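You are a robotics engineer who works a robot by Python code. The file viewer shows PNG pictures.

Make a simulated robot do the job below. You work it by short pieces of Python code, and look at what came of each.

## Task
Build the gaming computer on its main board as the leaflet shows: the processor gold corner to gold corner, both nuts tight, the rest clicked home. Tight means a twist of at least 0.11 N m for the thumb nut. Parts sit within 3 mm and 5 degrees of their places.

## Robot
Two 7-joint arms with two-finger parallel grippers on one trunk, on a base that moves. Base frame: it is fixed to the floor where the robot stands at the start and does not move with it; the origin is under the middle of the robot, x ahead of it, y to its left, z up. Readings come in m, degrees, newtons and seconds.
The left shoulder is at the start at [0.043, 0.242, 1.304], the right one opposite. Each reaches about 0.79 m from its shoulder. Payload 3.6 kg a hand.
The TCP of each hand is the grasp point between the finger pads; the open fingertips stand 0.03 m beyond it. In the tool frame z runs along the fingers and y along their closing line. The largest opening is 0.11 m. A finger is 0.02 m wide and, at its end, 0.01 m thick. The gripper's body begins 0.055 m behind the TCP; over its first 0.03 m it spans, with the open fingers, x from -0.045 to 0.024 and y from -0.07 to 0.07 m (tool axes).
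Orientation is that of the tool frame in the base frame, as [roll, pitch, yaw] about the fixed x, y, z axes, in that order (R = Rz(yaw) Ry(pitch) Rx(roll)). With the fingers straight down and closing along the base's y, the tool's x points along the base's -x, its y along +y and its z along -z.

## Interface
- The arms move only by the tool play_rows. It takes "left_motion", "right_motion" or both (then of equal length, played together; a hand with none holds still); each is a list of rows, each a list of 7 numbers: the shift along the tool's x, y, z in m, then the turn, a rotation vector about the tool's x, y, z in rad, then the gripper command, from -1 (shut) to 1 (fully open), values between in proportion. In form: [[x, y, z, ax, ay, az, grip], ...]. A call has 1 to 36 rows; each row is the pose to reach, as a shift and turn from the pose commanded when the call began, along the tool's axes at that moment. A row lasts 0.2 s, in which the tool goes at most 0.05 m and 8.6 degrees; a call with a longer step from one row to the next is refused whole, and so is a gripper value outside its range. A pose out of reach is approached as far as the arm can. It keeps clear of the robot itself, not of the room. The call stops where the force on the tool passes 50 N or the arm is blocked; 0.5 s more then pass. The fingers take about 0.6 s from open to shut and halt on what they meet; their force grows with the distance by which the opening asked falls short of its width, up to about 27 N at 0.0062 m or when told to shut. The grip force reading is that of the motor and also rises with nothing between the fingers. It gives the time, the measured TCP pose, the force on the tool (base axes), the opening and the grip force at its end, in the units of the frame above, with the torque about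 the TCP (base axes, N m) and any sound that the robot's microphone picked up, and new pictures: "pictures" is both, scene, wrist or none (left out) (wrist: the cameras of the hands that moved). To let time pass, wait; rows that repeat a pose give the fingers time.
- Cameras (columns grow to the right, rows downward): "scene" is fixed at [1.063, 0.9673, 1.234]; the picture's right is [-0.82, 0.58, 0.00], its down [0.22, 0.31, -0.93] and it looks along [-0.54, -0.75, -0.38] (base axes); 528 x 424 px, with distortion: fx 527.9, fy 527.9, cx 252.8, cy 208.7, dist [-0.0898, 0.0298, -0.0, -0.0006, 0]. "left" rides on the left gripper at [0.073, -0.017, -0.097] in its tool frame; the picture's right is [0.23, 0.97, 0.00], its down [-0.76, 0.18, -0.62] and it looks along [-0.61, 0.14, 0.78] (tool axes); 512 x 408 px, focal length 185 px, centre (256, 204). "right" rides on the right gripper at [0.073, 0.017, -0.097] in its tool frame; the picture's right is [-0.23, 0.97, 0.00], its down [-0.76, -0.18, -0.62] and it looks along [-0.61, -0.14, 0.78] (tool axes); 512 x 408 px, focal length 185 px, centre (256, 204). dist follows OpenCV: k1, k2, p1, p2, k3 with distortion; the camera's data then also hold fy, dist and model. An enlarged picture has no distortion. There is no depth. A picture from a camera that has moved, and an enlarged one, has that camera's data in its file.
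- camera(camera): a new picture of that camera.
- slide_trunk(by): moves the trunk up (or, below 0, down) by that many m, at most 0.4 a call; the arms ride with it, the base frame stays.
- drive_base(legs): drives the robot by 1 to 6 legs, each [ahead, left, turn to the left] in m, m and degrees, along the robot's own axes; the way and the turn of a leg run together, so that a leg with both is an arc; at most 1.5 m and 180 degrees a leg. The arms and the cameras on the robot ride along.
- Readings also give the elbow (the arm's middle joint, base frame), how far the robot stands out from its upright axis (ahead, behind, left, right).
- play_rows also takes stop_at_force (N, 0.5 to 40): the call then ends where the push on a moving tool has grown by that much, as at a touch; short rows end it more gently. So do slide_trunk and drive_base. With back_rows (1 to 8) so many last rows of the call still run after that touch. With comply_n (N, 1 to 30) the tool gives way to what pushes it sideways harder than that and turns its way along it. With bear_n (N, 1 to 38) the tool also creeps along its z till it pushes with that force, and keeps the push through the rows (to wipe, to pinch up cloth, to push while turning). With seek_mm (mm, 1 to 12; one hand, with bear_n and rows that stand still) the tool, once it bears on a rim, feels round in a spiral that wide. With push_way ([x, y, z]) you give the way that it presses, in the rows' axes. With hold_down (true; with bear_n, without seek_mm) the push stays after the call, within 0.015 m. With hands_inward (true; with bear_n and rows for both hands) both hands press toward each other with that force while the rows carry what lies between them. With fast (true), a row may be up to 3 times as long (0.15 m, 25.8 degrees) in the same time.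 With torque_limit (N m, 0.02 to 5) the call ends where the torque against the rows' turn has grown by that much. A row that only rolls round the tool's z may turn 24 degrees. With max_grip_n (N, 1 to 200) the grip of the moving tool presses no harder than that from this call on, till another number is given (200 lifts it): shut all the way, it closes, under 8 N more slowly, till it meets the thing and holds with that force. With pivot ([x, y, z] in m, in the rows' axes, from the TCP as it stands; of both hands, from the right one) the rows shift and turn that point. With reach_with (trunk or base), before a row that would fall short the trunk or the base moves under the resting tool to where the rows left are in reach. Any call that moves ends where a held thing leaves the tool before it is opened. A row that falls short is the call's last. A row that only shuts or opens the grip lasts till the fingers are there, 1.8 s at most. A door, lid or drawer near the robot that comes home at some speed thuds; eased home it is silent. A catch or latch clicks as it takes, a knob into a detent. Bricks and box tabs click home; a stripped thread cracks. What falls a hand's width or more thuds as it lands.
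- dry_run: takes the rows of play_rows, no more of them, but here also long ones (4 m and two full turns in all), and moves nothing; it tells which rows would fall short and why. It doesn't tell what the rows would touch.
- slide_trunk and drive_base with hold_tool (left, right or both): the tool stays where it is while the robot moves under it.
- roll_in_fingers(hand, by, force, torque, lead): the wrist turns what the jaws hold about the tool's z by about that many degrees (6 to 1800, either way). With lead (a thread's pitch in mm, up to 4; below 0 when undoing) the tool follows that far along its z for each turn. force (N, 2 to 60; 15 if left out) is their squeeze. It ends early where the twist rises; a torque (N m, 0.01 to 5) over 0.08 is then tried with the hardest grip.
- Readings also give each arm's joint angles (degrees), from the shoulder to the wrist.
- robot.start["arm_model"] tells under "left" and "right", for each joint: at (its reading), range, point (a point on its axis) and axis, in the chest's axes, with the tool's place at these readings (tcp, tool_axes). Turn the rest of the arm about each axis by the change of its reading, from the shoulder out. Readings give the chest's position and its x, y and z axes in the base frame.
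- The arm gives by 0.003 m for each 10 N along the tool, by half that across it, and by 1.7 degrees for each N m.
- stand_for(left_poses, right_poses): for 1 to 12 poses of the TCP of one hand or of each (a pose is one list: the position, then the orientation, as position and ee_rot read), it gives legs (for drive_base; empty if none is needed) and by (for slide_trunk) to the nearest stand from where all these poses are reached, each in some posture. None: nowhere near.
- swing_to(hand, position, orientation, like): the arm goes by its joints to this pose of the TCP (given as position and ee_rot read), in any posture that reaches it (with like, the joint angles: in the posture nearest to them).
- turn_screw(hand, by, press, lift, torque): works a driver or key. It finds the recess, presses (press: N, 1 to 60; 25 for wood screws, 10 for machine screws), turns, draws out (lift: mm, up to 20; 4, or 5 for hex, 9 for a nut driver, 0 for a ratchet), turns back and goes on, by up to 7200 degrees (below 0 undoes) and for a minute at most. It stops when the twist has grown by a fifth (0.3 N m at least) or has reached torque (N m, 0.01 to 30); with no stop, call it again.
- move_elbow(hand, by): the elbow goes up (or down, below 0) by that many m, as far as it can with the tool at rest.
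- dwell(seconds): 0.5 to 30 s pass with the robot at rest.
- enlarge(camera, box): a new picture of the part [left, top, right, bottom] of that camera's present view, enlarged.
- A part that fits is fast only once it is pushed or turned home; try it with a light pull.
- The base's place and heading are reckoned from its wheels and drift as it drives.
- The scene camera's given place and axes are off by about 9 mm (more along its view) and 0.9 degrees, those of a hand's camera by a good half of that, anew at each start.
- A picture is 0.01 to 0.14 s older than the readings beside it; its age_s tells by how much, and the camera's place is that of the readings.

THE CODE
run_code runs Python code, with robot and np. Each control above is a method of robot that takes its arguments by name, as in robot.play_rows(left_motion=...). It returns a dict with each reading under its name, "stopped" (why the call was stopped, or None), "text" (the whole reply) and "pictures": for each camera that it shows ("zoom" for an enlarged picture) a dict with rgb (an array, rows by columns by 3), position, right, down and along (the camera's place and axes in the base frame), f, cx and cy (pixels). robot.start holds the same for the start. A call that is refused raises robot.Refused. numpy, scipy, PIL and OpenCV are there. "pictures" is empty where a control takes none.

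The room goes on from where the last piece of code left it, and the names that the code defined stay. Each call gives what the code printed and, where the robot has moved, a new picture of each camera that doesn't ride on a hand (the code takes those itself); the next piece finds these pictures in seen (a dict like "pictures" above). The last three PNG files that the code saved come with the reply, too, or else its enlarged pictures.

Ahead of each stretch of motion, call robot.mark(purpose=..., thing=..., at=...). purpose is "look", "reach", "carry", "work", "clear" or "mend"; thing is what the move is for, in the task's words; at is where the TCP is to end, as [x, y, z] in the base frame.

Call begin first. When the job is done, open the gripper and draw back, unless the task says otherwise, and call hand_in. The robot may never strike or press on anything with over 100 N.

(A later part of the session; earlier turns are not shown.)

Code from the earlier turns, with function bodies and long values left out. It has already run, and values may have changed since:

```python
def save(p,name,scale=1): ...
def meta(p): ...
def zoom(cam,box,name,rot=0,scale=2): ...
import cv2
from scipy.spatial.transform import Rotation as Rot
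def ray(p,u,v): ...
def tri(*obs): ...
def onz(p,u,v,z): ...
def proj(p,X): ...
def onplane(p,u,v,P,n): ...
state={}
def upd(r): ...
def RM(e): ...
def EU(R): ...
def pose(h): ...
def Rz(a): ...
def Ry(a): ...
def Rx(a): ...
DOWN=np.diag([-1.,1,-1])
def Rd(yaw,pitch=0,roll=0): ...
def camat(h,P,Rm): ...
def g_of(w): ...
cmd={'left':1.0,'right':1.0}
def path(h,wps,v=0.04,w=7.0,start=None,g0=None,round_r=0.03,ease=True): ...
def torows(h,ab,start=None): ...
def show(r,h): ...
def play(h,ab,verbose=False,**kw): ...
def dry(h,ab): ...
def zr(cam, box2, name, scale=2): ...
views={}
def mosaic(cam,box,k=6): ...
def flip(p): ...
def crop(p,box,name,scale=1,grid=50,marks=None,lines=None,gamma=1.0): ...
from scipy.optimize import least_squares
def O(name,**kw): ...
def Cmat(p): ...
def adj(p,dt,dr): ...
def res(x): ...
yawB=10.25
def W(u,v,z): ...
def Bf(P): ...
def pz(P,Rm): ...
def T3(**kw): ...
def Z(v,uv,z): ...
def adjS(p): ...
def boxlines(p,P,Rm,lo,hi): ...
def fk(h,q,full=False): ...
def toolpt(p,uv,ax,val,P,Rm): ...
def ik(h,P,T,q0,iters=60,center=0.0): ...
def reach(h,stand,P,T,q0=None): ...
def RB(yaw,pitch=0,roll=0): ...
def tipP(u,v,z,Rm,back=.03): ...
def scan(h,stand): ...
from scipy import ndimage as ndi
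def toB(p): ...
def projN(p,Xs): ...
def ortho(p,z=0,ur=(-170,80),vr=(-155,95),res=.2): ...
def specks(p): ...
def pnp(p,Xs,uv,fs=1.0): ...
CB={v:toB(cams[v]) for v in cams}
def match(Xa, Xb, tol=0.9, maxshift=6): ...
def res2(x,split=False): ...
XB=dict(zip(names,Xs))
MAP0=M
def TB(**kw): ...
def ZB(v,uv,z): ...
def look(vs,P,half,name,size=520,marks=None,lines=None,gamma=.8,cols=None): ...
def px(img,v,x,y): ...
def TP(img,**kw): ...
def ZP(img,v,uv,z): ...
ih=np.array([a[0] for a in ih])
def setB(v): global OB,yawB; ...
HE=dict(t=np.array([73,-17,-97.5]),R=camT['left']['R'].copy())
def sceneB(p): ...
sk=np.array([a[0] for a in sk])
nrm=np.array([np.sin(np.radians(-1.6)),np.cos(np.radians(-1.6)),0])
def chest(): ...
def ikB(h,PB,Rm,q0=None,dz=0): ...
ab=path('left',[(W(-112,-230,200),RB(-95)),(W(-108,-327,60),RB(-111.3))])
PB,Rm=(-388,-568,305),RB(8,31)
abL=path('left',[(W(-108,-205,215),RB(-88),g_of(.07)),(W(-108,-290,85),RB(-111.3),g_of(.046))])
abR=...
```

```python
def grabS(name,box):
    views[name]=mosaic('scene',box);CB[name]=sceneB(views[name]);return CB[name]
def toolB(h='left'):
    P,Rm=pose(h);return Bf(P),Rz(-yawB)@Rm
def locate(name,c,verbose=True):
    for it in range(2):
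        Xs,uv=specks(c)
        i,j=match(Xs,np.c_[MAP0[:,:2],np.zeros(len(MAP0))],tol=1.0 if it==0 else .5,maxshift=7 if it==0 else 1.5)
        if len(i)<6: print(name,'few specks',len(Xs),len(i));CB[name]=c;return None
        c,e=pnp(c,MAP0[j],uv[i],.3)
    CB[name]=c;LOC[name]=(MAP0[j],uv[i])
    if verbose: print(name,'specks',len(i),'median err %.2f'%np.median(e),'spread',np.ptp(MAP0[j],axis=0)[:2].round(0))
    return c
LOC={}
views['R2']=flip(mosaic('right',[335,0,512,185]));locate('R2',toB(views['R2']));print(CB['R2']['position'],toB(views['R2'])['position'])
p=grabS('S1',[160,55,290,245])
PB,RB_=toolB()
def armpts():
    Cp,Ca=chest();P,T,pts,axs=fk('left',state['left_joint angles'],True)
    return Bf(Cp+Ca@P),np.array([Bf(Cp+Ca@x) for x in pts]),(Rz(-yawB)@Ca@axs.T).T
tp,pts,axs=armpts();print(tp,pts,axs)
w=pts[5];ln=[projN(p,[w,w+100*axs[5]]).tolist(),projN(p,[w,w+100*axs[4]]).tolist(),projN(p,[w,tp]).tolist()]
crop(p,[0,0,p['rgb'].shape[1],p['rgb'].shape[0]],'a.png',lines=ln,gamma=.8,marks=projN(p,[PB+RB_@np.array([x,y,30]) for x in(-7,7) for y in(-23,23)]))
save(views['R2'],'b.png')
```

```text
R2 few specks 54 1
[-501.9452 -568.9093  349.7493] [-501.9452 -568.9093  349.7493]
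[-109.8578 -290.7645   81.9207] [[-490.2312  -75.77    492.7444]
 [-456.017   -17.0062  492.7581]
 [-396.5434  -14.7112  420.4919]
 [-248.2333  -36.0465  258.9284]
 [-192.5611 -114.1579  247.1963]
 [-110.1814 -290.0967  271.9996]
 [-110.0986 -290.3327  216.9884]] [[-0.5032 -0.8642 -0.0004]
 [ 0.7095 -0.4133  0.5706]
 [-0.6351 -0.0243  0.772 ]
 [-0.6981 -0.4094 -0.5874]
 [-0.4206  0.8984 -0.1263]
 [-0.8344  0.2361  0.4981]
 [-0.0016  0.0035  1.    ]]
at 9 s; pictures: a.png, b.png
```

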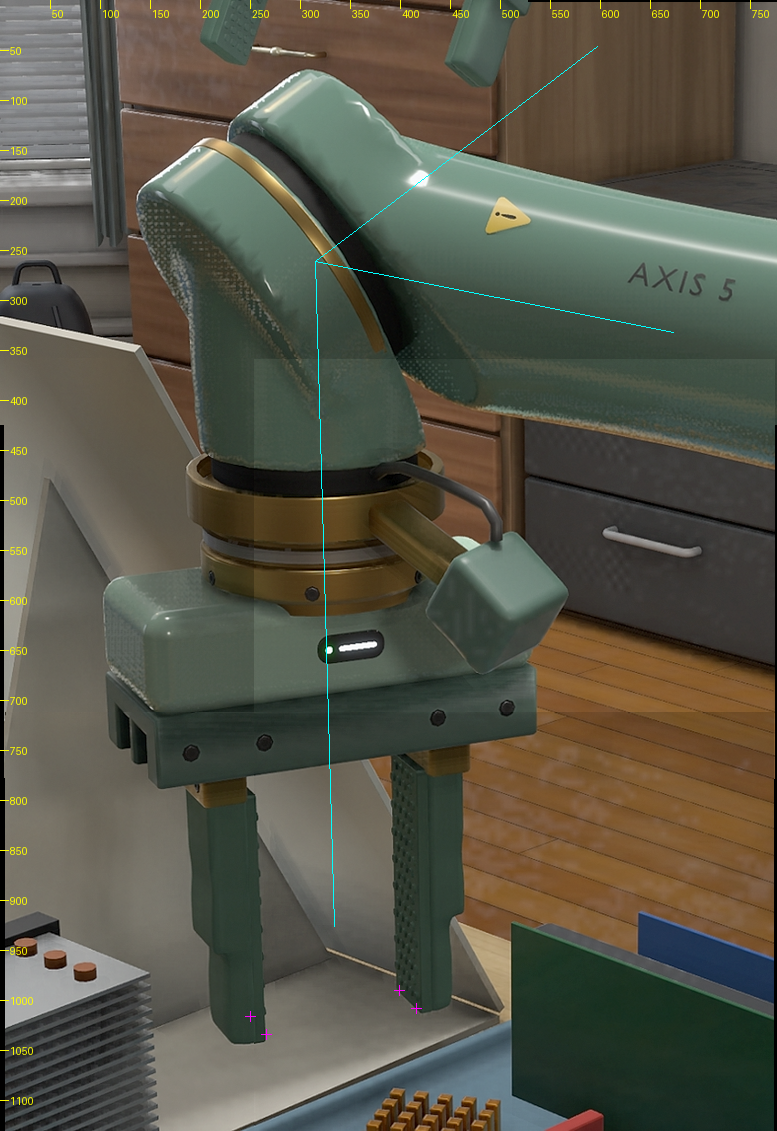

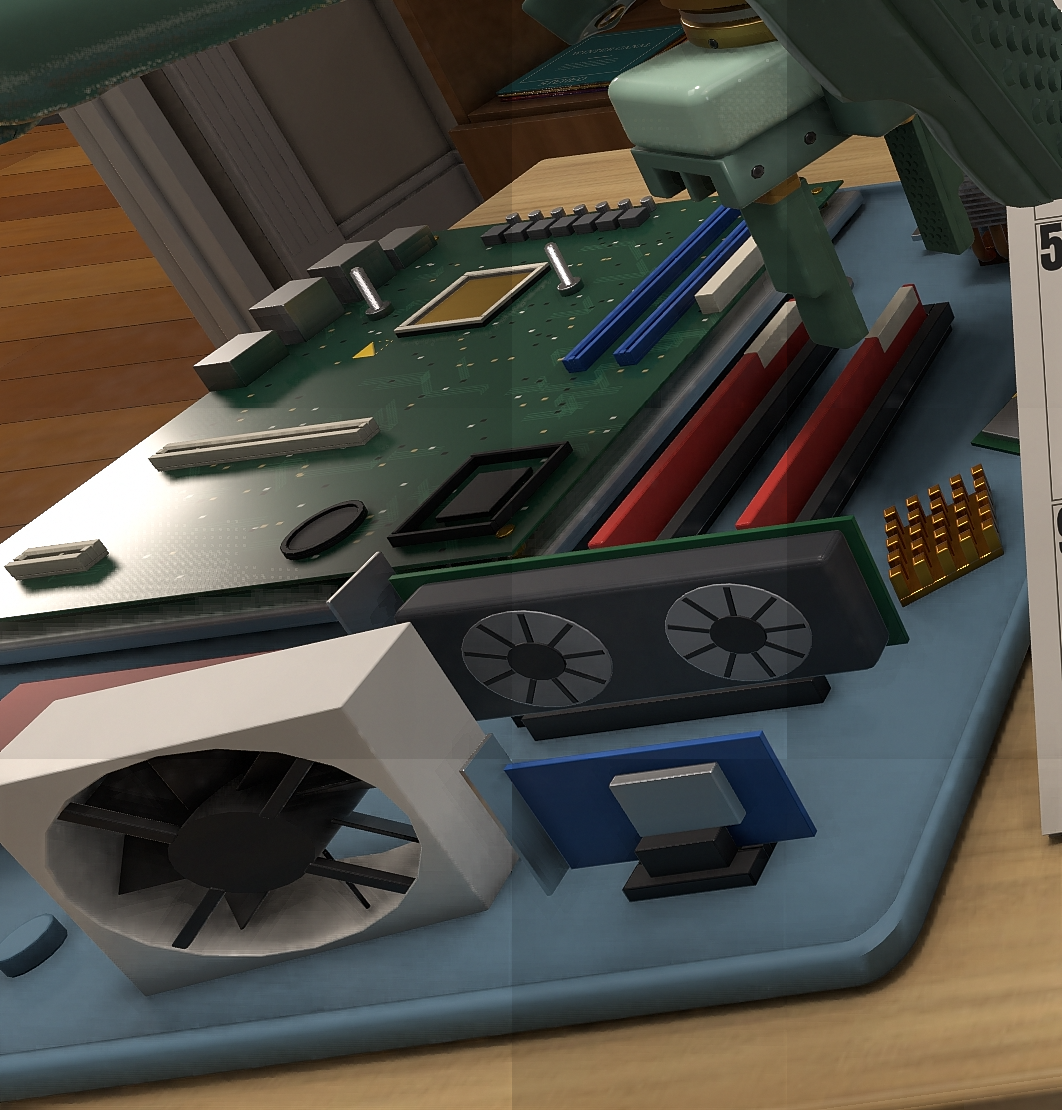

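```python
def toolcam(PB,RB_,p):
    C=RB_@HE['R'];q=dict(p);q['position']=PB+RB_@HE['t'];sg=-1 if p.get('flipped') else 1
    q['right'],q['down'],q['along']=C[:,0]*sg,C[:,1]*sg,C[:,2];return q
def cam2tool(c):
    Cb=Cmat(c)*([-1,-1,1] if c.get('flipped') else 1);Rt=Cb@HE['R'].T;return c['position']-Rt@HE['t'],Rt
views['L2']=flip(mosaic('left',[40,0,512,300]));CB['L2']=toolcam(*toolB(),views['L2'])
# right camera: start from picked points
c,e=pnp(toB(views['R2']),[XB[n] for n in('stud_l','stud_r','sk_nl','fan_nr','fan_fr','wifi_tr','gpu_tr','ch_fr')],[(356,270),(549,246),(396,331),(342,708),(412,622),(763,733),(851,517),(570,445)]);print(e)
locate('R2',c);print(CB['R2']['position'])
look(['L2'],[-108,-327,-20],30,'a.png',size=600,marks=ih)
p=CB['L2'];print(p['rgb'].shape)
crop(p,[1000,500,2300,1300],'b.png',grid=100,gamma=.7,marks=projN(p,list(sk)+[XB['gpu_tr'],XB['gpu_br']]))
crop(p,[0,600,1200,1800],'c.png',grid=100,gamma=.7,marks=projN(p,[XB[n] for n in('co_hl','co_p1','co_p3','co_nl','co_nlb')]))
```

```text
[0.432  1.2553 1.6636 0.9856 1.7585 1.2769 2.5104 1.8316]
R2 specks 54 median err 0.09 spread [216. 219.]
[-505.0662 -572.7217  347.1063]
L2 origin [1364, 625] scale 2.055
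(1800, 2832, 3)
at 9 s; pictures: a.png, b.png, c.png
```

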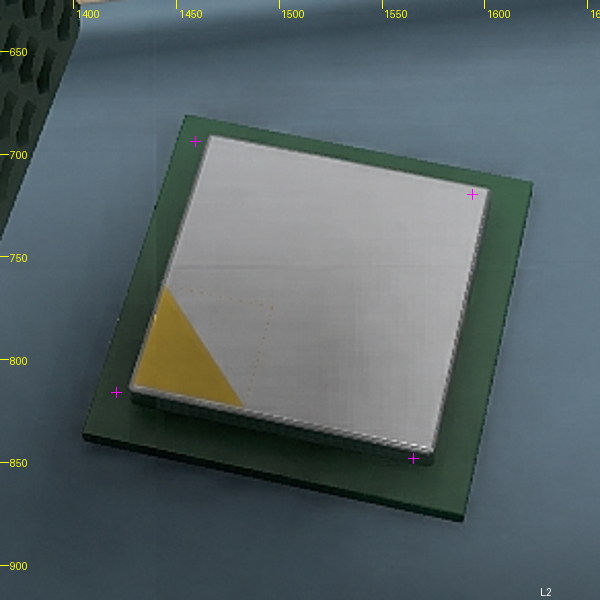

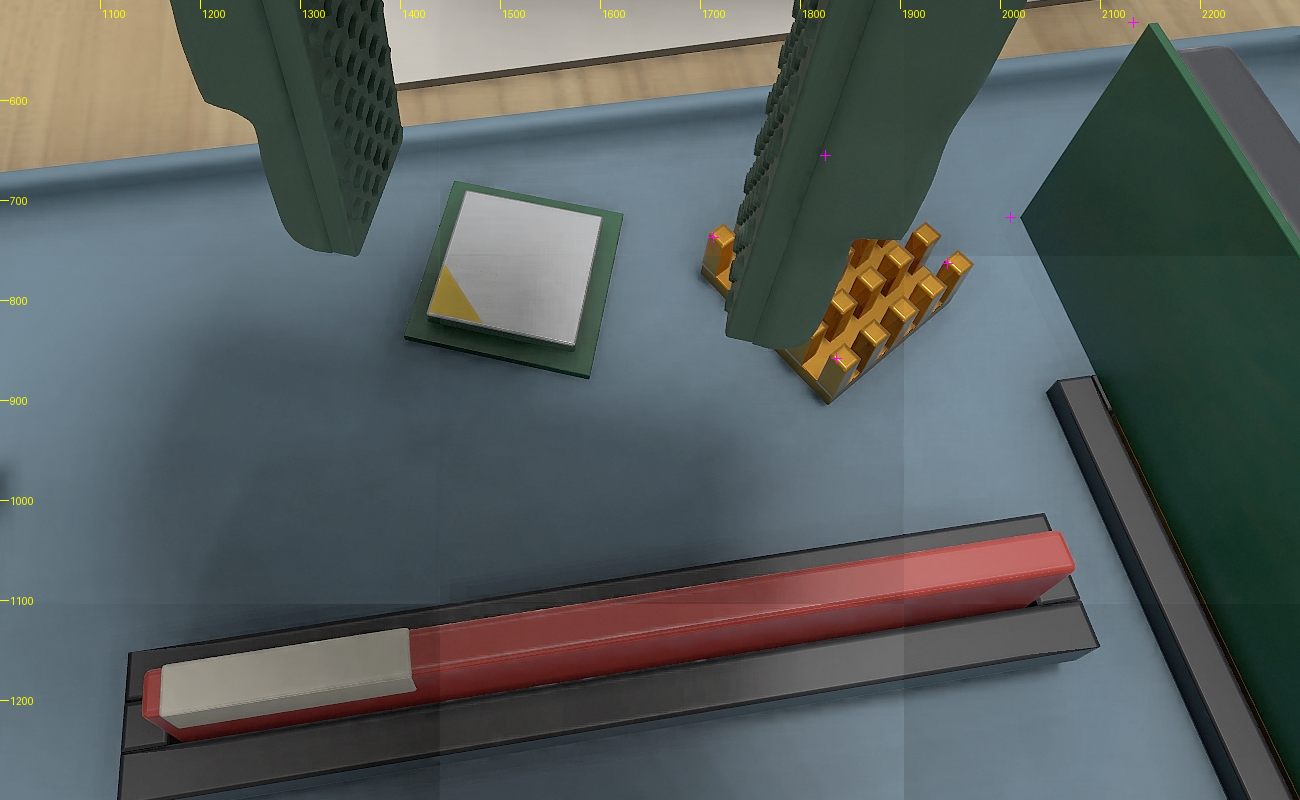

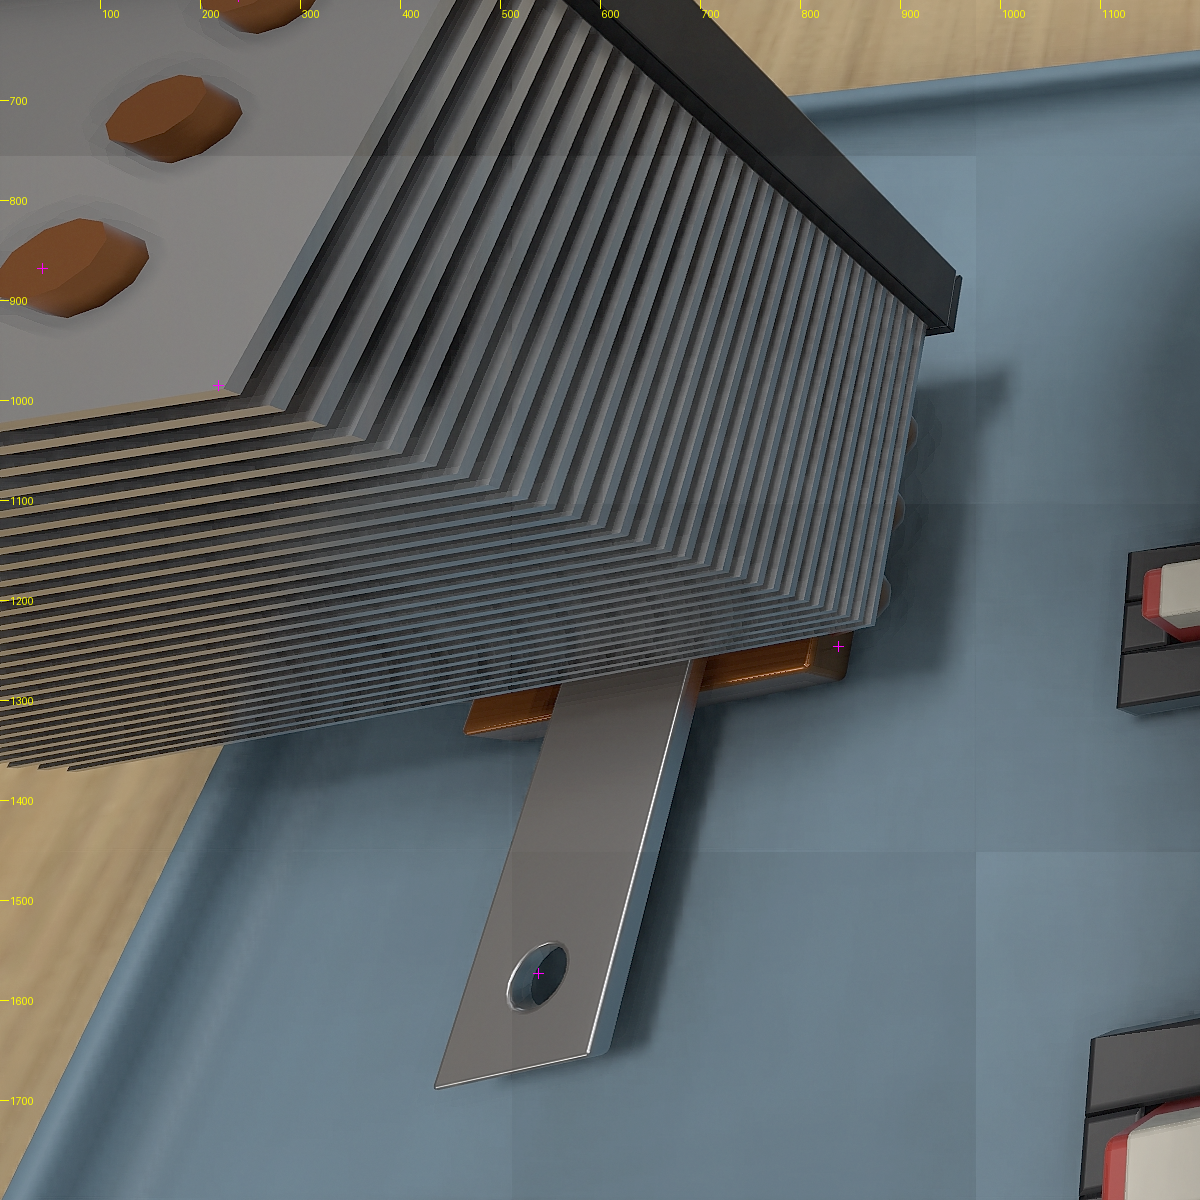

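```python
def miniBA(free,pts,fixedpts=()):
    ns=list(pts);X0=np.array([tri(*[(CB[v],*uv) for v,uv in pts[n].items()])[0] for n in ns]);k=6*len(free)
    def f(x):
        cs=dict(CB);cs.update({v:adj(CB[v],x[6*i:6*i+3],x[6*i+3:6*i+6]/300) for i,v in enumerate(free)})
        r=[projN(cs[v],Xi)-uv for n,Xi in zip(ns,x[k:].reshape(-1,3)) for v,uv in pts[n].items()]
        r+=[projN(cs[v],Xi)-uv for v,Xi,uv in fixedpts]
        return np.concatenate(r)
    r=least_squares(f,np.r_[np.zeros(k),X0.ravel()],loss='soft_l1',f_scale=.7)
    for i,v in enumerate(free): CB[v]=adj(CB[v],r.x[6*i:6*i+3],r.x[6*i+3:6*i+6]/300)
    Xs=dict(zip(ns,r.x[k:].reshape(-1,3)))
    for n in ns: print(n,Xs[n].round(2),{v:round(float(np.linalg.norm(projN(CB[v],Xs[n])-uv)),1) for v,uv in pts[n].items()})
    return Xs
s0=lambda x,y:(564+x/3.125,268+y/3.125);l1=lambda x,y:(1190+(x-650)/3.824,474+y/3.824);l2=lambda x,y:px('a','L2',x,y)
s0b=lambda x,y:(699+x/2.743,165+y/2.743);l1b=lambda x,y:(1311+(x-650)/2.876,616+y/2.876)
pts=dict(sub_fl=dict(S0=s0(281,481),L1=l1(666,188),L2=l2(82,434)),sub_fr=dict(S0=s0(157,319),L1=l1(1046,214),L2=l2(186,115)),sub_nr=dict(S0=s0(512,244),L1=l1(1196,597),L2=l2(533,183)),sub_nl=dict(L1=l1(786,567),L2=l2(464,515)),
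 hole=dict(S0=(539,647),L0=(844,118),L1=(843,319),R0=(831,331),L2=(538,1576)),co_nl=dict(S0=(582,145),R0=(798,129),L2=(223,989)),co_p1=dict(S0=(517,139),R0=(831,107),L2=(46,862)),
 skl=dict(S0=s0b(545,411),L1=l1b(678,393),L2=(1844,857)),skn=dict(S0=s0b(621,295),L1=l1b(981,609),L2=(1958,763)),skf=dict(S0=s0b(274,382),L1=l1b(772,177),L2=(1721,735)),
 gbr=dict(S0=(944,266),L1=(1494,893),L2=(2021,717)),gtr=dict(S0=(944,95),L1=(1656,868),L2=(2150,524)),
 h2=dict(S0=(701,521),L1=(1002,517)),h2n=dict(S0=(1073,344),L1=(1227,884),L2=(2082,1102)))
del pts['h2']
Xs=miniBA(['L2'],pts)
print(cam2tool(CB['L2'])[0],toolB()[0],np.degrees(Rot.from_matrix(toolB()[1].T@cam2tool(CB['L2'])[1]).as_rotvec()))
crop(CB['L2'],[600,0,2700,900],'a.png',scale=.6,grid=100,gamma=.6)
crop(CB['S1'],[90,660,560,1060],'b.png',scale=2.5,grid=20,gamma=.6)
crop(CB['R2'],[720,100,1000,370],'c.png',scale=3.5,grid=20,gamma=.6)
```

```text
sub_fl [ -83.71 -316.54  -22.11] {'S0': 0.3, 'L1': 0.7, 'L2': 0.4}
sub_fr [ -97.19 -351.48  -22.2 ] {'S0': 0.4, 'L1': 0.3, 'L2': 0.4}
sub_nr [-131.96 -337.72  -21.82] {'S0': 1.0, 'L1': 0.1, 'L2': 0.4}
sub_nl [-118.54 -303.1   -22.29] {'L1': 1.2, 'L2': 0.5}
hole [  31.27 -224.19   -7.84] {'S0': 0.2, 'L0': 0.1, 'L1': 0.9, 'R0': 1.3, 'L2': 0.5}
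co_nl [ -13.81 -253.3   107.92] {'S0': 0.2, 'R0': 3.3, 'L2': 0.2}
co_p1 [  -0.52 -262.74  110.96] {'S0': 0.3, 'R0': 0.7, 'L2': 0.0}
skl [-163.04 -293.54   -7.03] {'S0': 0.6, 'L1': 3.0, 'L2': 0.6}
skn [-190.87 -309.13   -7.34] {'S0': 1.1, 'L1': 1.1, 'L2': 0.5}
skf [-147.37 -321.55   -7.27] {'S0': 0.4, 'L1': 2.0, 'L2': 0.6}
gbr [-212.3  -321.84  -16.26] {'S0': 1.6, 'L1': 0.3, 'L2': 0.2}
gtr [-212.96 -321.95   43.92] {'S0': 1.2, 'L1': 0.5, 'L2': 0.4}
h2n [-188.67 -248.88  -10.53] {'S0': 13.3, 'L1': 30.7, 'L2': 1.2}
[-106.2133 -291.0477   84.2382] [-108.3661 -290.0979   85.8493] [ 0.3923  0.1221 -0.0125]
at 9 s; pictures: a.png, b.png, c.png
```

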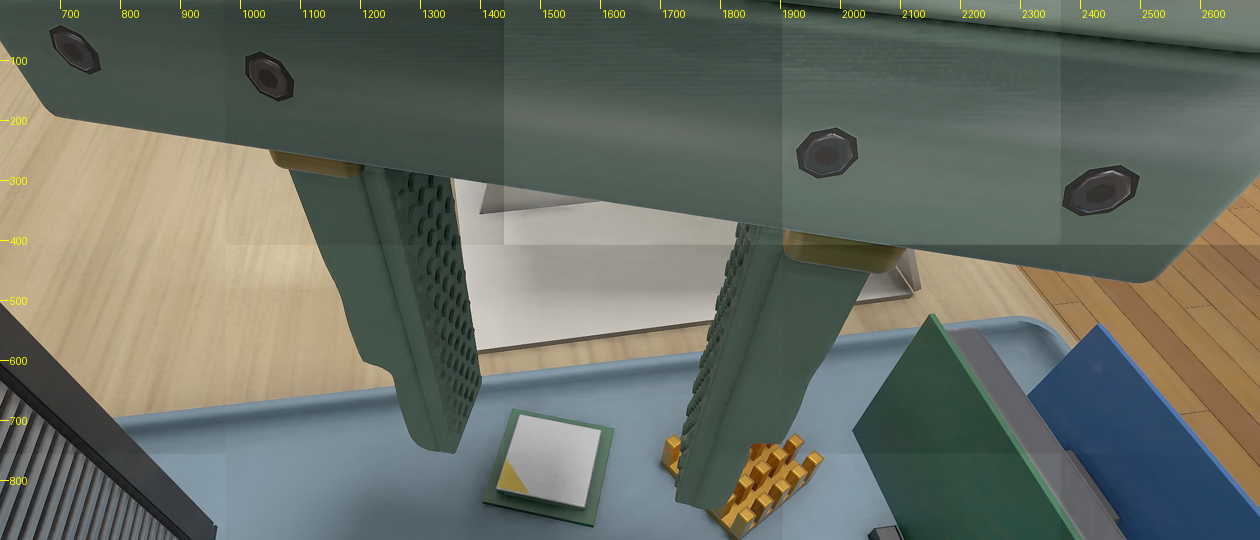

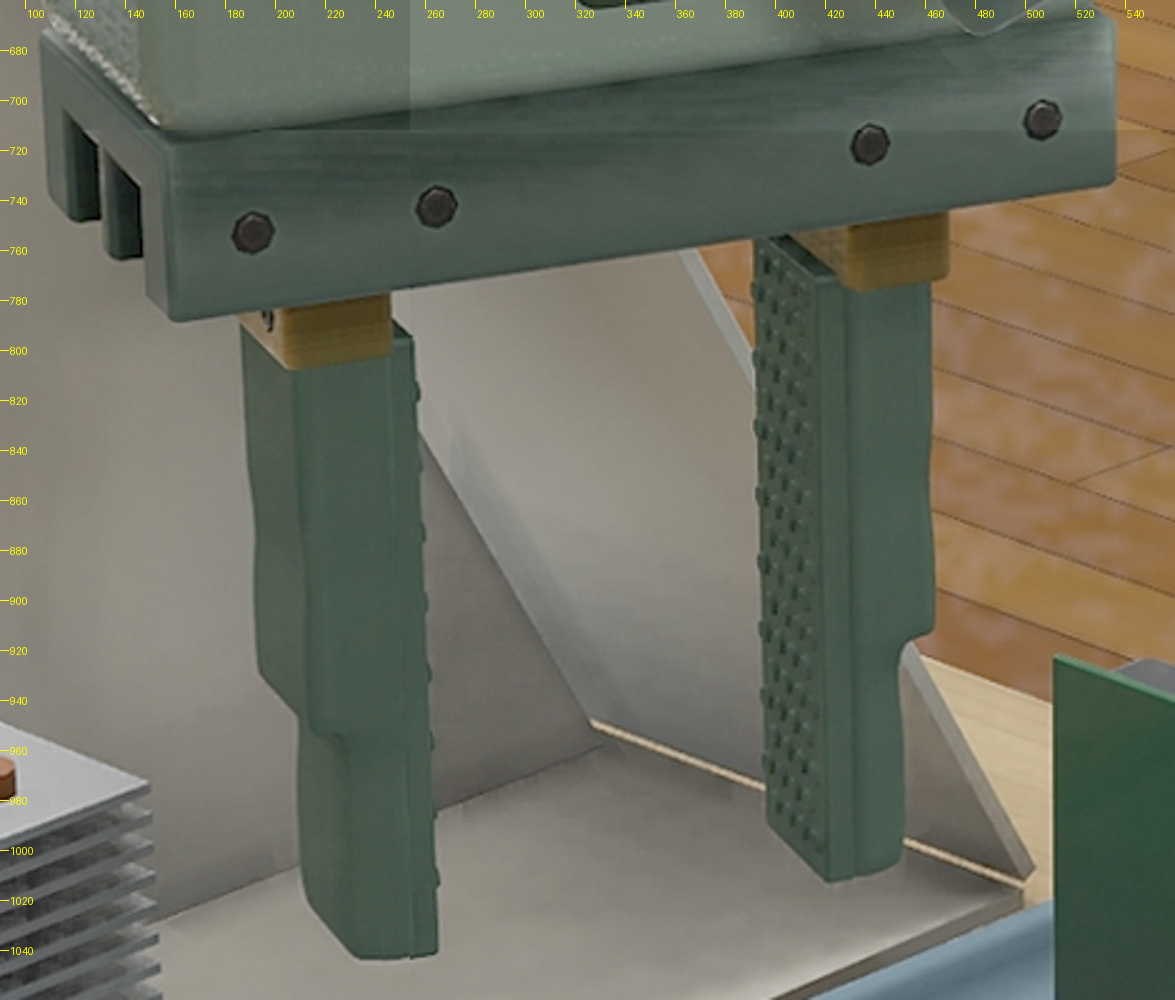

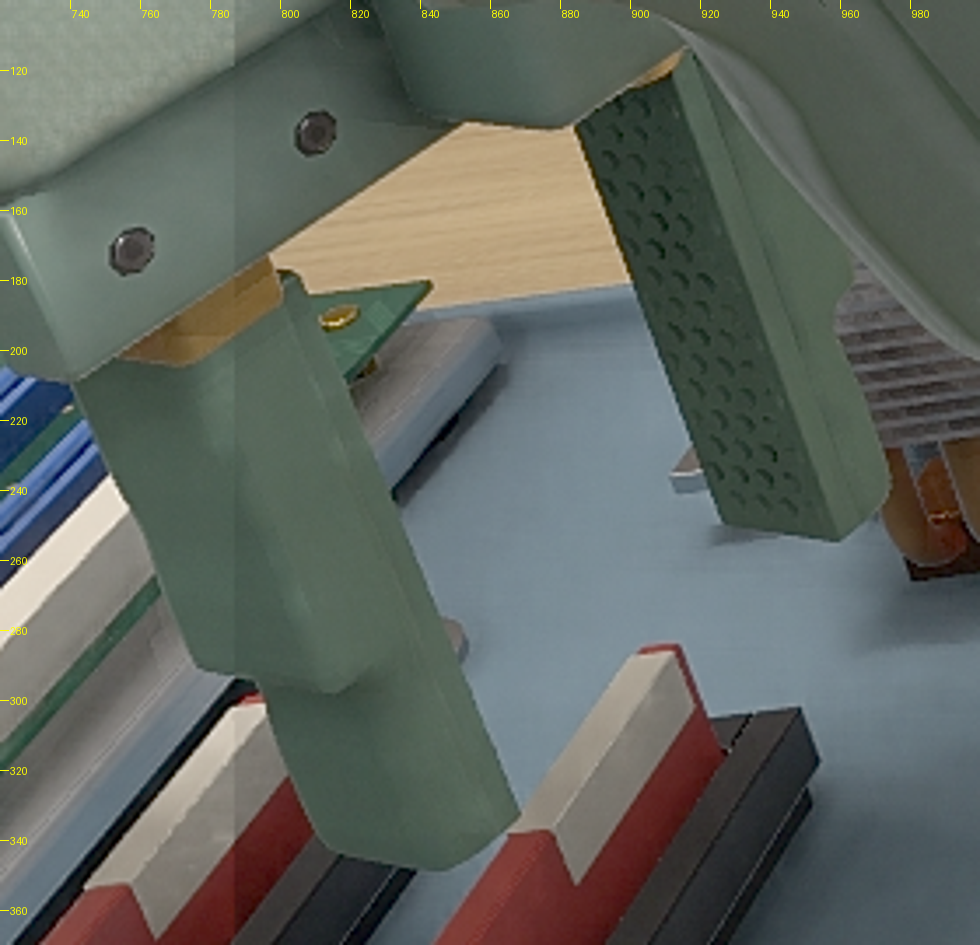

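```python
s1=lambda x,y:(90+x/2.5,660+y/2.5);r2=lambda x,y:(720+x/3.5,100+y/3.5)
G=dict(a=TB(L2=(1358,756),S1=s1(438,952),R2=r2(722,523)),b=TB(L2=(1403,634),R2=r2(838,541)),c=TB(L2=(1726,836),S1=s1(829,882)),d=TB(S1=s1(766,818),R2=r2(521,814)),
 s1=TB(L2=(725,83),S1=s1(253,232)),s2=TB(L2=(1048,127),S1=s1(436,207)),s3=TB(L2=(1978,255),S1=s1(870,144)),s4=TB(L2=(2435,318),S1=s1(1042,119)))
Pt,Rt=cam2tool(CB['L2'])
for k,(x,e) in G.items(): print(k,x,e,'tool',(Rt.T@(x-Pt)).round(2))
print(Rt)
```

```text
a [ -82.82 -291.09   54.7 ] [0.1  0.15 0.06] tool [ 8.59 21.87 29.45]
b [ -90.11 -309.13   55.02] [0.16 0.16] tool [-10.86  21.72  29.16]
c [-127.07 -273.19   54.89] [0.04 0.04] tool [  8.99 -25.86  29.42]
d [-134.58 -291.92   55.06] [0.05 0.05] tool [-11.19 -25.96  29.28]
s1 [ -57.24 -286.2   148.84] [0.11 0.11] tool [ 22.41  43.55 -64.78]
s2 [ -76.45 -278.68  148.73] [0.07 0.07] tool [ 22.35  22.92 -64.6 ]
s3 [-123.01 -259.58  149.06] [0.12 0.12] tool [ 23.01 -27.4  -64.76]
s4 [-141.37 -251.3   149.53] [0.01 0.01] tool [ 23.97 -47.52 -65.17]
[[ 0.3673  0.9301 -0.0036]
 [ 0.9301 -0.3673 -0.    ]
 [-0.0014 -0.0034 -1.    ]]
at 9 s; pictures: none, as the robot has not moved
```

```python
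def blob(p,c,r):
    x0,y0=int(c[0]-r),int(c[1]-r);a=p['rgb'][y0:y0+2*r,x0:x0+2*r].astype(float)
    m=ndi.binary_fill_holes(ndi.binary_closing(cv2.GaussianBlur(a[...,1]-a[...,0],(0,0),1)<.5*np.median((a[...,1]-a[...,0])[[0,-1]]),iterations=2))
    lab,n=ndi.label(m);m=lab==lab[r,r];cy,cx=ndi.center_of_mass(m);return (x0+cx+.5,y0+cy+.5)
scL=[blob(CB['L2'],c,80) for c in[(725,83),(1048,127),(1978,255),(2435,318)]];scS=[blob(CB['S1'],s1(*c),14) for c in[(253,232),(436,207),(870,144),(1042,119)]];print(scL,scS)
go=[dict(L2=(1358,756),S1=s1(438,952),R2=r2(722,523)),dict(L2=(1403,634),R2=r2(838,541)),dict(L2=(1726,836),S1=s1(829,882)),dict(S1=s1(766,818),R2=r2(521,814))]+[dict(L2=a,S1=b_) for a,b_ in zip(scL,scS)]
Pt0,Rt0=cam2tool(CB['L2'])
def fg(x,out=False):
    Pt=Pt0+x[:3];Rt=Rt0@Rot.from_rotvec(x[3:6]/300).as_matrix();w,g,xs,ya,yb,zs=x[6:]
    M=np.array([[w,g,30],[-w,g,30],[w,-g,30],[-w,-g,30],[xs,ya,zs],[xs,yb,zs],[xs,-yb,zs],[xs,-ya,zs]])
    r=[(projN(CB[v],Pt+Rt@m)-uv)/(1.5 if v=='L2' else 1) for m,o in zip(M,go) for v,uv in o.items()]
    C=Cmat(CB['L2'])*[-1,-1,1];he=dict(R=Rt.T@C,t=Rt.T@(CB['L2']['position']-Pt))
    tl=[]
    for v in('L0','L1','L2'):
        Rv=(Cmat(CB[v])*[-1,-1,1])@he['R'].T;tl.append(np.degrees((views[v]['tcp'][1][2]-Rv[2])[:2]))
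    if out: return he,r,tl
    return np.concatenate(r+[t_/.15 for t_ in tl])
rr=least_squares(fg,np.r_[np.zeros(6),10,23.8,22.5,45,25,-64.5]);he,r_,tl=fg(rr.x,True);print(rr.x,np.array(r_).round(1).tolist(),tl)
print(he['t'],np.degrees(Rot.from_matrix(he['R']@HE['R'].T).as_rotvec()))
HE=he
for v in('L1','L2'): setB(v)
```

```text
[(np.float64(725.4872212478076), np.float64(83.3048108243548)), (np.float64(1049.2092290988057), np.float64(127.83702497285559)), (np.float64(1978.9373490338164), np.float64(255.50634057971013)), (np.float64(2434.5064876086676), np.float64(317.8420267289477))] [(np.float64(191.01869158878503), np.float64(753.3644859813085)), (np.float64(264.6287128712871), np.float64(742.8712871287129)), (np.float64(438.0291005291005), np.float64(718.2407407407408)), (np.float64(506.9342857142857), np.float64(707.9914285714285))]
[ -2.3989  -0.1598   0.6518  -1.2863  -0.3647   0.4602   9.9144  23.8673
  23.4223  45.9785  25.2299 -63.8243] [[-0.4, -0.0], [0.6, -0.0], [-0.6, -0.4], [0.5, 0.1], [0.7, -0.2], [0.1, -0.5], [0.0, -0.1], [0.3, 0.8], [-0.2, 0.1], [-0.0, -0.1], [0.2, 0.3], [-0.1, -0.2], [0.2, 0.3], [-0.1, -0.2], [0.4, 0.4], [-0.1, -0.1], [0.7, 0.8]] [array([ 0.0959, -0.0486]), array([-0.0205, -0.0992]), array([-0.0523,  0.1465])]
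[ 73.8904 -14.5232 -97.0097] [ 0.2457  0.0696 -0.0879]
B: [0.6933 0.5593 0.8097] 10.152249126997386
B: [0.6932 0.558  0.8113] 10.140029888334618
at 9 s; pictures: none, as the robot has not moved
```

```python
def RT(yaw,pitch=0,roll=0): return Rd(yaw,pitch,roll)   # tool orientation in the board frame
cur=list(cam2tool(CB['L2']));LOG=[]
def rowsB(wps,v=40,w=7,rr=30,ease=True):
    st=(cur[0]/1000,cur[1])
    ww=[(np.array(x[0],float)/1000,x[1],None if len(x)<3 or x[2] is None else (-1. if x[2]<=0 else g_of(x[2]/1000)))+((x[3]/1000,) if len(x)>3 else ()) for x in wps]
    ab=path('left',ww,v=v/1000,w=w,start=st,round_r=rr/1000,ease=ease)
    return torows('left',ab,start=st)
def run(rows,verbose=False,**kw):
    P0,R0=cur;r=upd(robot.play_rows(left_motion=rows,**kw));cmd['left']=rows[-1][6]
    l=np.array(rows[-1]);aim=[P0+R0@l[:3]*1000,R0@Rot.from_rotvec(l[3:6]).as_matrix()]
    rd=toolB()
    if r['stopped'] is None and not any(k in kw for k in('bear_n','seek_mm','comply_n','pivot')) and np.linalg.norm(rd[0]-aim[0])<6: cur[:]=aim
    else: cur[:]=rd;print('(pose taken from the reading)')
    report(r,verbose);return r
STD=('time_s','left_','right_','trunk travel','robot x','stands out','chest ','left joints','right joints')
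def report(r,verbose=False):
    rd=toolB();M=Rz(-yawB)
    print('t',r['time_s'],'stopped:',r['stopped'],'| read',rd[0].round(1),'est',cur[0].round(1),'F',(M@r['left_contact_force']).round(1),'T',(M@r['left_wrist_torque']).round(2),'w',r['left_gripper_width'],'gf',r['left_grip_force'],'q',r['left_joint angles'],'elbow',Bf(r['left_elbow']).round())
    ex=[l for l in r['text'].split('\n') if verbose or not l.startswith(STD)]
    if ex: print('\n'.join(ex))
def go(wps,v=40,w=7,rr=30,hold=0,ease=True,**kw):
    rows=rowsB(wps,v,w,rr,ease);rows+=[rows[-1]]*hold;return run(rows,**kw)
def dryB(wps,v=40,w=7,rr=30):
    rows=rowsB(wps,v,w,rr);print(len(rows),robot.dry_run(left_motion=rows)['text'])
def mark(purpose,thing,PB): robot.mark(purpose=purpose,thing=thing,at=[float(x) for x in W(*PB)])
def ypr(Rm):
    # inverse of RT
    e=Rot.from_matrix(Rm@DOWN).as_euler('ZYX',degrees=True);return np.array([e[0],-e[1],-e[2]]).round(2)
def fix(name):
    P,Rm=cam2tool(CB[name]);print('seen',P.round(2),ypr(Rm),'est was',cur[0].round(2),ypr(cur[1]));LOG.append((name,toolB(),(P,Rm)));cur[:]=[P,Rm]
def grabL(name,box,k=6):
    views[name]=flip(mosaic('left',box,k));CB[name]=toolcam(*cur,views[name]);return CB[name]
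print(ypr(RT(-111.3,5,2)),cur[0],ypr(cur[1]))
sub=np.array([Xs[k] for k in('sub_fl','sub_fr','sub_nr','sub_nl')]);cpuC=sub.mean(0);print(cpuC,[(np.linalg.norm(sub[i]-sub[i-1]).round(1),np.degrees(np.arctan2(*(sub[i]-sub[i-1])[1::-1])).round(2)) for i in range(4)])
Rc=RT(-111.25);mark('reach','processor',(cpuC[0],cpuC[1],8.5))
r=go([((cpuC[0],cpuC[1],48),Rc,41),((cpuC[0],cpuC[1],9.3),Rc,41,16)],v=30,rr=15)
p=grabL('L3',[100,20,420,290]);print(p['rgb'].shape)
look(['L3'],[cpuC[0],cpuC[1],-20],42,'a.png',size=900,marks=list(sub)+list(sk),gamma=.6)
```

```text
[-111.3    5.     2. ] [-108.6122 -291.2075   84.89  ] [-111.64    0.15   -0.05]
[-107.8501 -327.2082  -22.105 ] [(np.float64(37.3), np.float64(-21.1)), (np.float64(37.4), np.float64(-111.09)), (np.float64(37.4), np.float64(158.42)), (np.float64(37.1), np.float64(68.81))]
t 11.1 stopped: None | read [-108.9 -327.1    8.9] est [-107.9 -327.2    9.3] F [-0.7  0.1  0.7] T [-0.01  0.02  0.  ] w 0.0411 gf 0.2 q [41.2, 10.4, -45.9, 58.2, 63.1, -99.2, -19.7] elbow [-261.  -90.  258.]
(1620, 1920, 3)
L3 origin [682, 344] scale 1.404
at 11 s; pictures: scene, a.png
```

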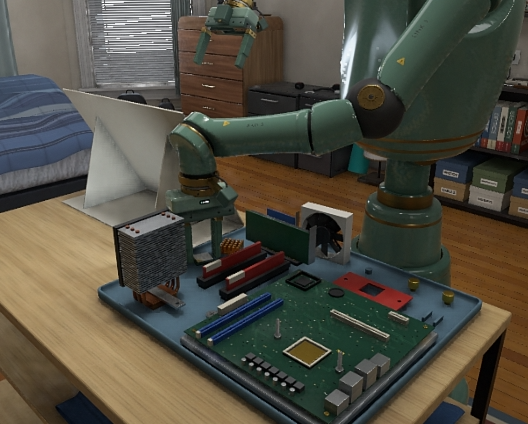

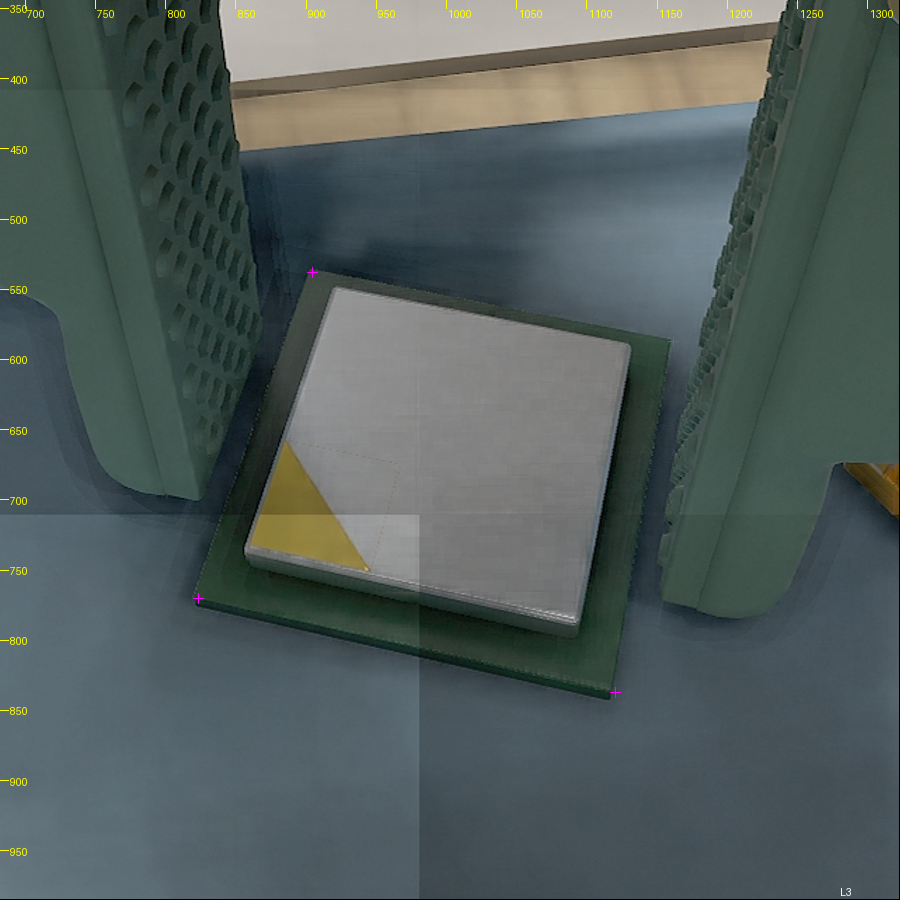

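```python
def pnp_prior(name,Xs,uv,sr=.15,extra=()):
    p=CB[name];Xs=np.array(Xs,float);uv=np.array(uv,float)
    def f(x):
        q=adj(p,x[:3],np.radians(x[3:]));r=[(projN(q,Xs)-uv).ravel(),x[3:]/sr]
        Pt,Rt=cam2tool(q)
        for v,m,o in extra: r.append(projN(CB[v],Pt+Rt@np.array(m))-o)
        return np.concatenate(r)
    r=least_squares(f,np.zeros(6),loss='soft_l1',f_scale=1.5);CB[name]=adj(p,r.x[:3],np.radians(r.x[3:]));print('res',f(r.x).round(1))
def tips(w): return [np.array([x,y,30.]) for y in(w/2+.9,-w/2-.9) for x in(9.9,-9.9)]
pnp_prior('L3',sub,[px('a','L3',*q) for q in[(194,597),(312,269),(671,340),(610,693)]])
P_,R_=cam2tool(CB['L3']);print(P_,ypr(R_))
grabS('S2',[170,215,258,285])
look(['S2'],[cpuC[0],cpuC[1],-15],40,'a.png',size=900,marks=[P_+R_@m for m in tips(41.1)],gamma=.6)
```

```text
res [-0.1 -0.1 -1.4  0.9  0.2  0.1  0.9 -0.7  0.4  0.1  1.3]
[-108.1887 -327.3171    8.8104] [-111.05   -0.05    0.04]
S2 origin [64, 112] scale 3.409
at 11 s; pictures: a.png
```

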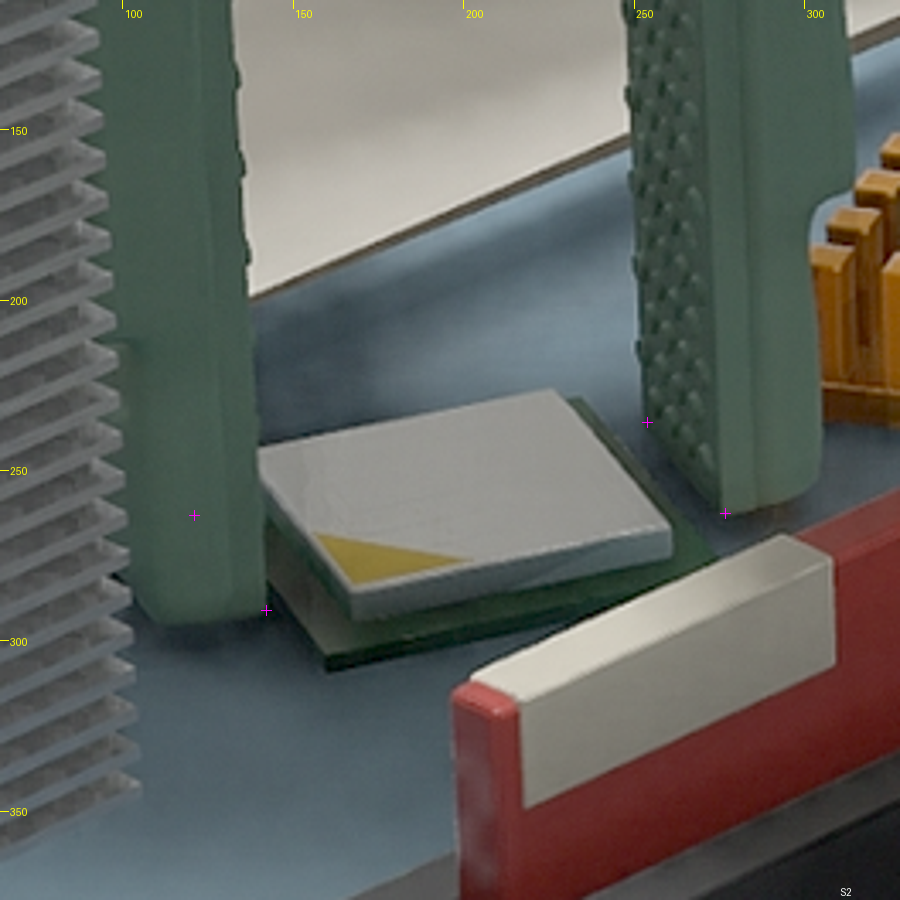

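```python
fix('L3');cur[0][2]-=.25
r=run([[0,0,0,0,0,0,-1]]*2,max_grip_n=16)
if .025<r['left_gripper_width']<.031:
    wps=[((cur[0][0],cur[0][1]+3,60),Rc,0,25),((-95,-240,110),RT(-92)),((-25,-60,105),RT(-20)),((0,0,80),RT(0)),((0,0,44),RT(0),0,18)]
    dryB(wps)
    mark('carry','processor',(0,0,35.5))
    r=go(wps,v=42,w=8)
    locate('L4',grabL('L4',[90,0,420,250]));fix('L4')
    grabS('S3',[265,305,353,375])
    look(['L4','S3'],[0,0,10],36,'a.png',size=750,gamma=.7)
```

```text
seen [-108.19 -327.32    8.81] [-111.05   -0.05    0.04] est was [-107.85 -327.21    9.3 ] [-111.25    0.     -0.  ]
t 12.2 stopped: None | read [-109.1 -327.3    9.8] est [-108.2 -327.3    8.6] F [-0.6  0.3  1.8] T [ 0.02 -0.01  0.  ] w 0.0293 gf 14.3 q [41.3, 10.4, -45.8, 58.2, 63.2, -99.3, -19.7] elbow [-256.  -93.  260.]
22 every row is in reach
t 16.8 stopped: None | read [ 0.7  0.  45.6] est [-0. -0. 44.] F [-0.2 -0.8  0. ] T [-0.02 -0.03  0.01] w 0.0293 gf 14.3 q [22.0, 41.1, -11.7, 70.1, 74.8, -103.8, 58.0] elbow [-263.  108.  273.]
L4 specks 42 median err 0.25 spread [155. 159.]
seen [ 0.89 -0.49 45.82] [-0.16  0.09 -0.34] est was [-0. -0. 44.] [ 0.  0. -0.]
L4 origin [731, 189] scale 1.410
S3 origin [83, 89] scale 2.226
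at 17 s; pictures: scene, a.png
```

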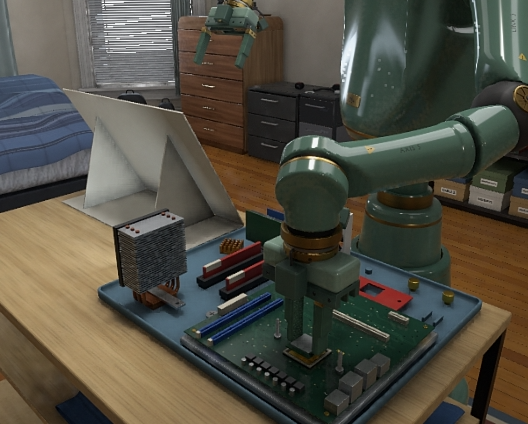

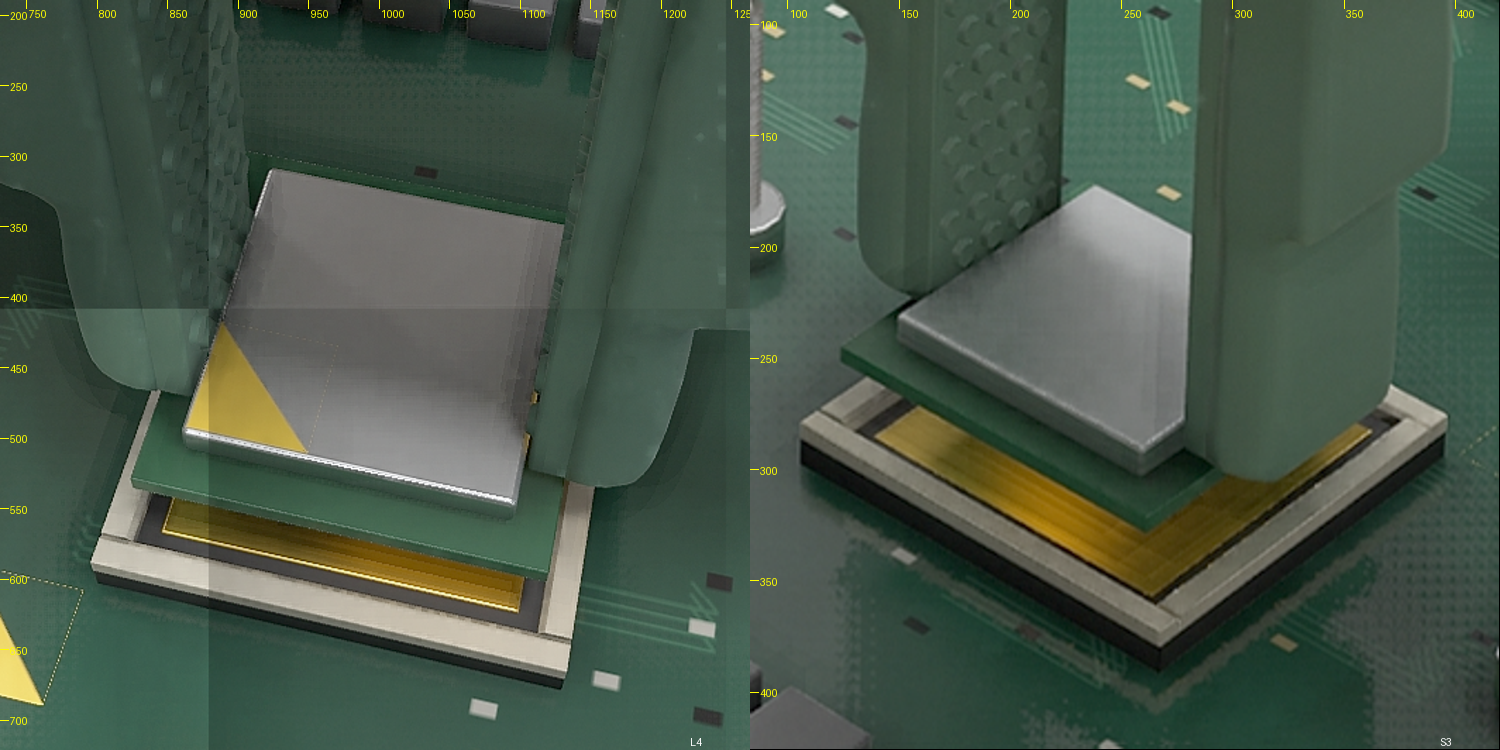

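```python
def fitobj(ob,P0,R0=np.eye(3),tilt=1.0,img='a'):
    # ob: list of (view, model point, picked pixel in the look picture or None-converted)
    data=[(v,np.array(m,float),np.array(px(img,v,*uv) if img else uv)) for v,m,uv in ob]
    def f(x):
        Rm=Rot.from_rotvec(np.radians(x[3:])).as_matrix()@R0
        return np.concatenate([projN(CB[v],np.array(P0)+x[:3]+Rm@m)-uv for v,m,uv in data]+[x[3:5]/tilt])
    r=least_squares(f,np.zeros(6),loss='soft_l1',f_scale=1.)
    P=np.array(P0)+r.x[:3];Rm=Rot.from_rotvec(np.radians(r.x[3:])).as_matrix()@R0
    print('object',P.round(2),'rotvec',np.degrees(Rot.from_matrix(Rm).as_rotvec()).round(2),'res',np.linalg.norm(f(r.x)[:-2].reshape(-1,2),axis=1).round(1));return P,Rm
a,b_=14.75,18.7
Po,Ro=fitobj([('L4',(a,a,5.2),(270,169)),('L4',(-a,a,5.2),(183,432)),('L4',(-a,-a,5.2),(517,503)),('L4',(-b_,b_,1.6),(132,478)),('L4',(-b_,-b_,1.6),(549,570)),
 ('S3',(a,-a,5.2),(898,315)),('S3',(-a,-a,5.2),(1095,185)),('S3',(a,a,5.2),(1143,447)),('S3',(b_,-b_,1.6),(841,347)),('S3',(b_,b_,1.6),(1148,519))],(0,0,13))
def hold(Po,Ro):
    global GR
    GR=(cur[1].T@(Po-cur[0]),cur[1].T@Ro);print('in hand',GR[0].round(2))
def tool_for(Po,Ro=np.eye(3)):
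    Rt=Ro@GR[1].T;return np.array(Po,float)-Rt@GR[0],Rt
hold(Po,Ro);P_,R_=tool_for((0,-.07,3.1));print(P_,ypr(R_))
```

```text
object [ 1.36 -0.26 12.66] rotvec [ 0.41 -0.48  0.08] res [0.9 1.2 1.5 1.2 1.5 0.8 0.3 0.7 0.3 0.4]
in hand [-0.41  0.03 33.16]
[-0.1936 -0.0623 36.263 ] [-0.24 -0.38  0.07]
at 17 s; pictures: none, as the robot has not moved
```

```python
P_,R_=tool_for((0,-.07,6.0));r=go([(P_,R_,0)],v=3,hold=1,ease=False)
locate('L5',grabL('L5',[90,0,420,250]));fix('L5');print('cpu',cur[0]+cur[1]@GR[0],np.degrees(Rot.from_matrix(cur[1]@GR[1]).as_rotvec()))
grabS('S3',[265,305,353,375])
Pc,Rc_=cur[0]+cur[1]@GR[0],cur[1]@GR[1]
look(['L5','S3'],[0,0,7],32,'a.png',size=750,gamma=.7,marks=[Pc+Rc_@np.array([x,y,1.6]) for x in(-b_,b_) for y in(-b_,b_)])
```

```text
t 17.8 stopped: None | read [-0.6  0.2 38.4] est [-0.2 -0.1 39.2] F [-0.3 -0.4 -0.3] T [ 0.   -0.03  0.03] w 0.0293 gf 14.5 q [21.9, 40.6, -11.8, 68.9, 74.4, -102.6, 56.8] elbow [-264.  105.  274.]
L5 specks 44 median err 0.28 spread [172. 163.]
seen [-1.   -0.02 38.73] [-0.16 -0.32 -0.04] est was [-0.19 -0.06 39.16] [-0.24 -0.38  0.07]
cpu [-0.777   0.0337  5.5692] [ 0.1106 -0.059   0.0753]
L5 origin [764, 187] scale 1.566
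S3 origin [101, 119] scale 2.508
at 18 s; pictures: scene, a.png
```

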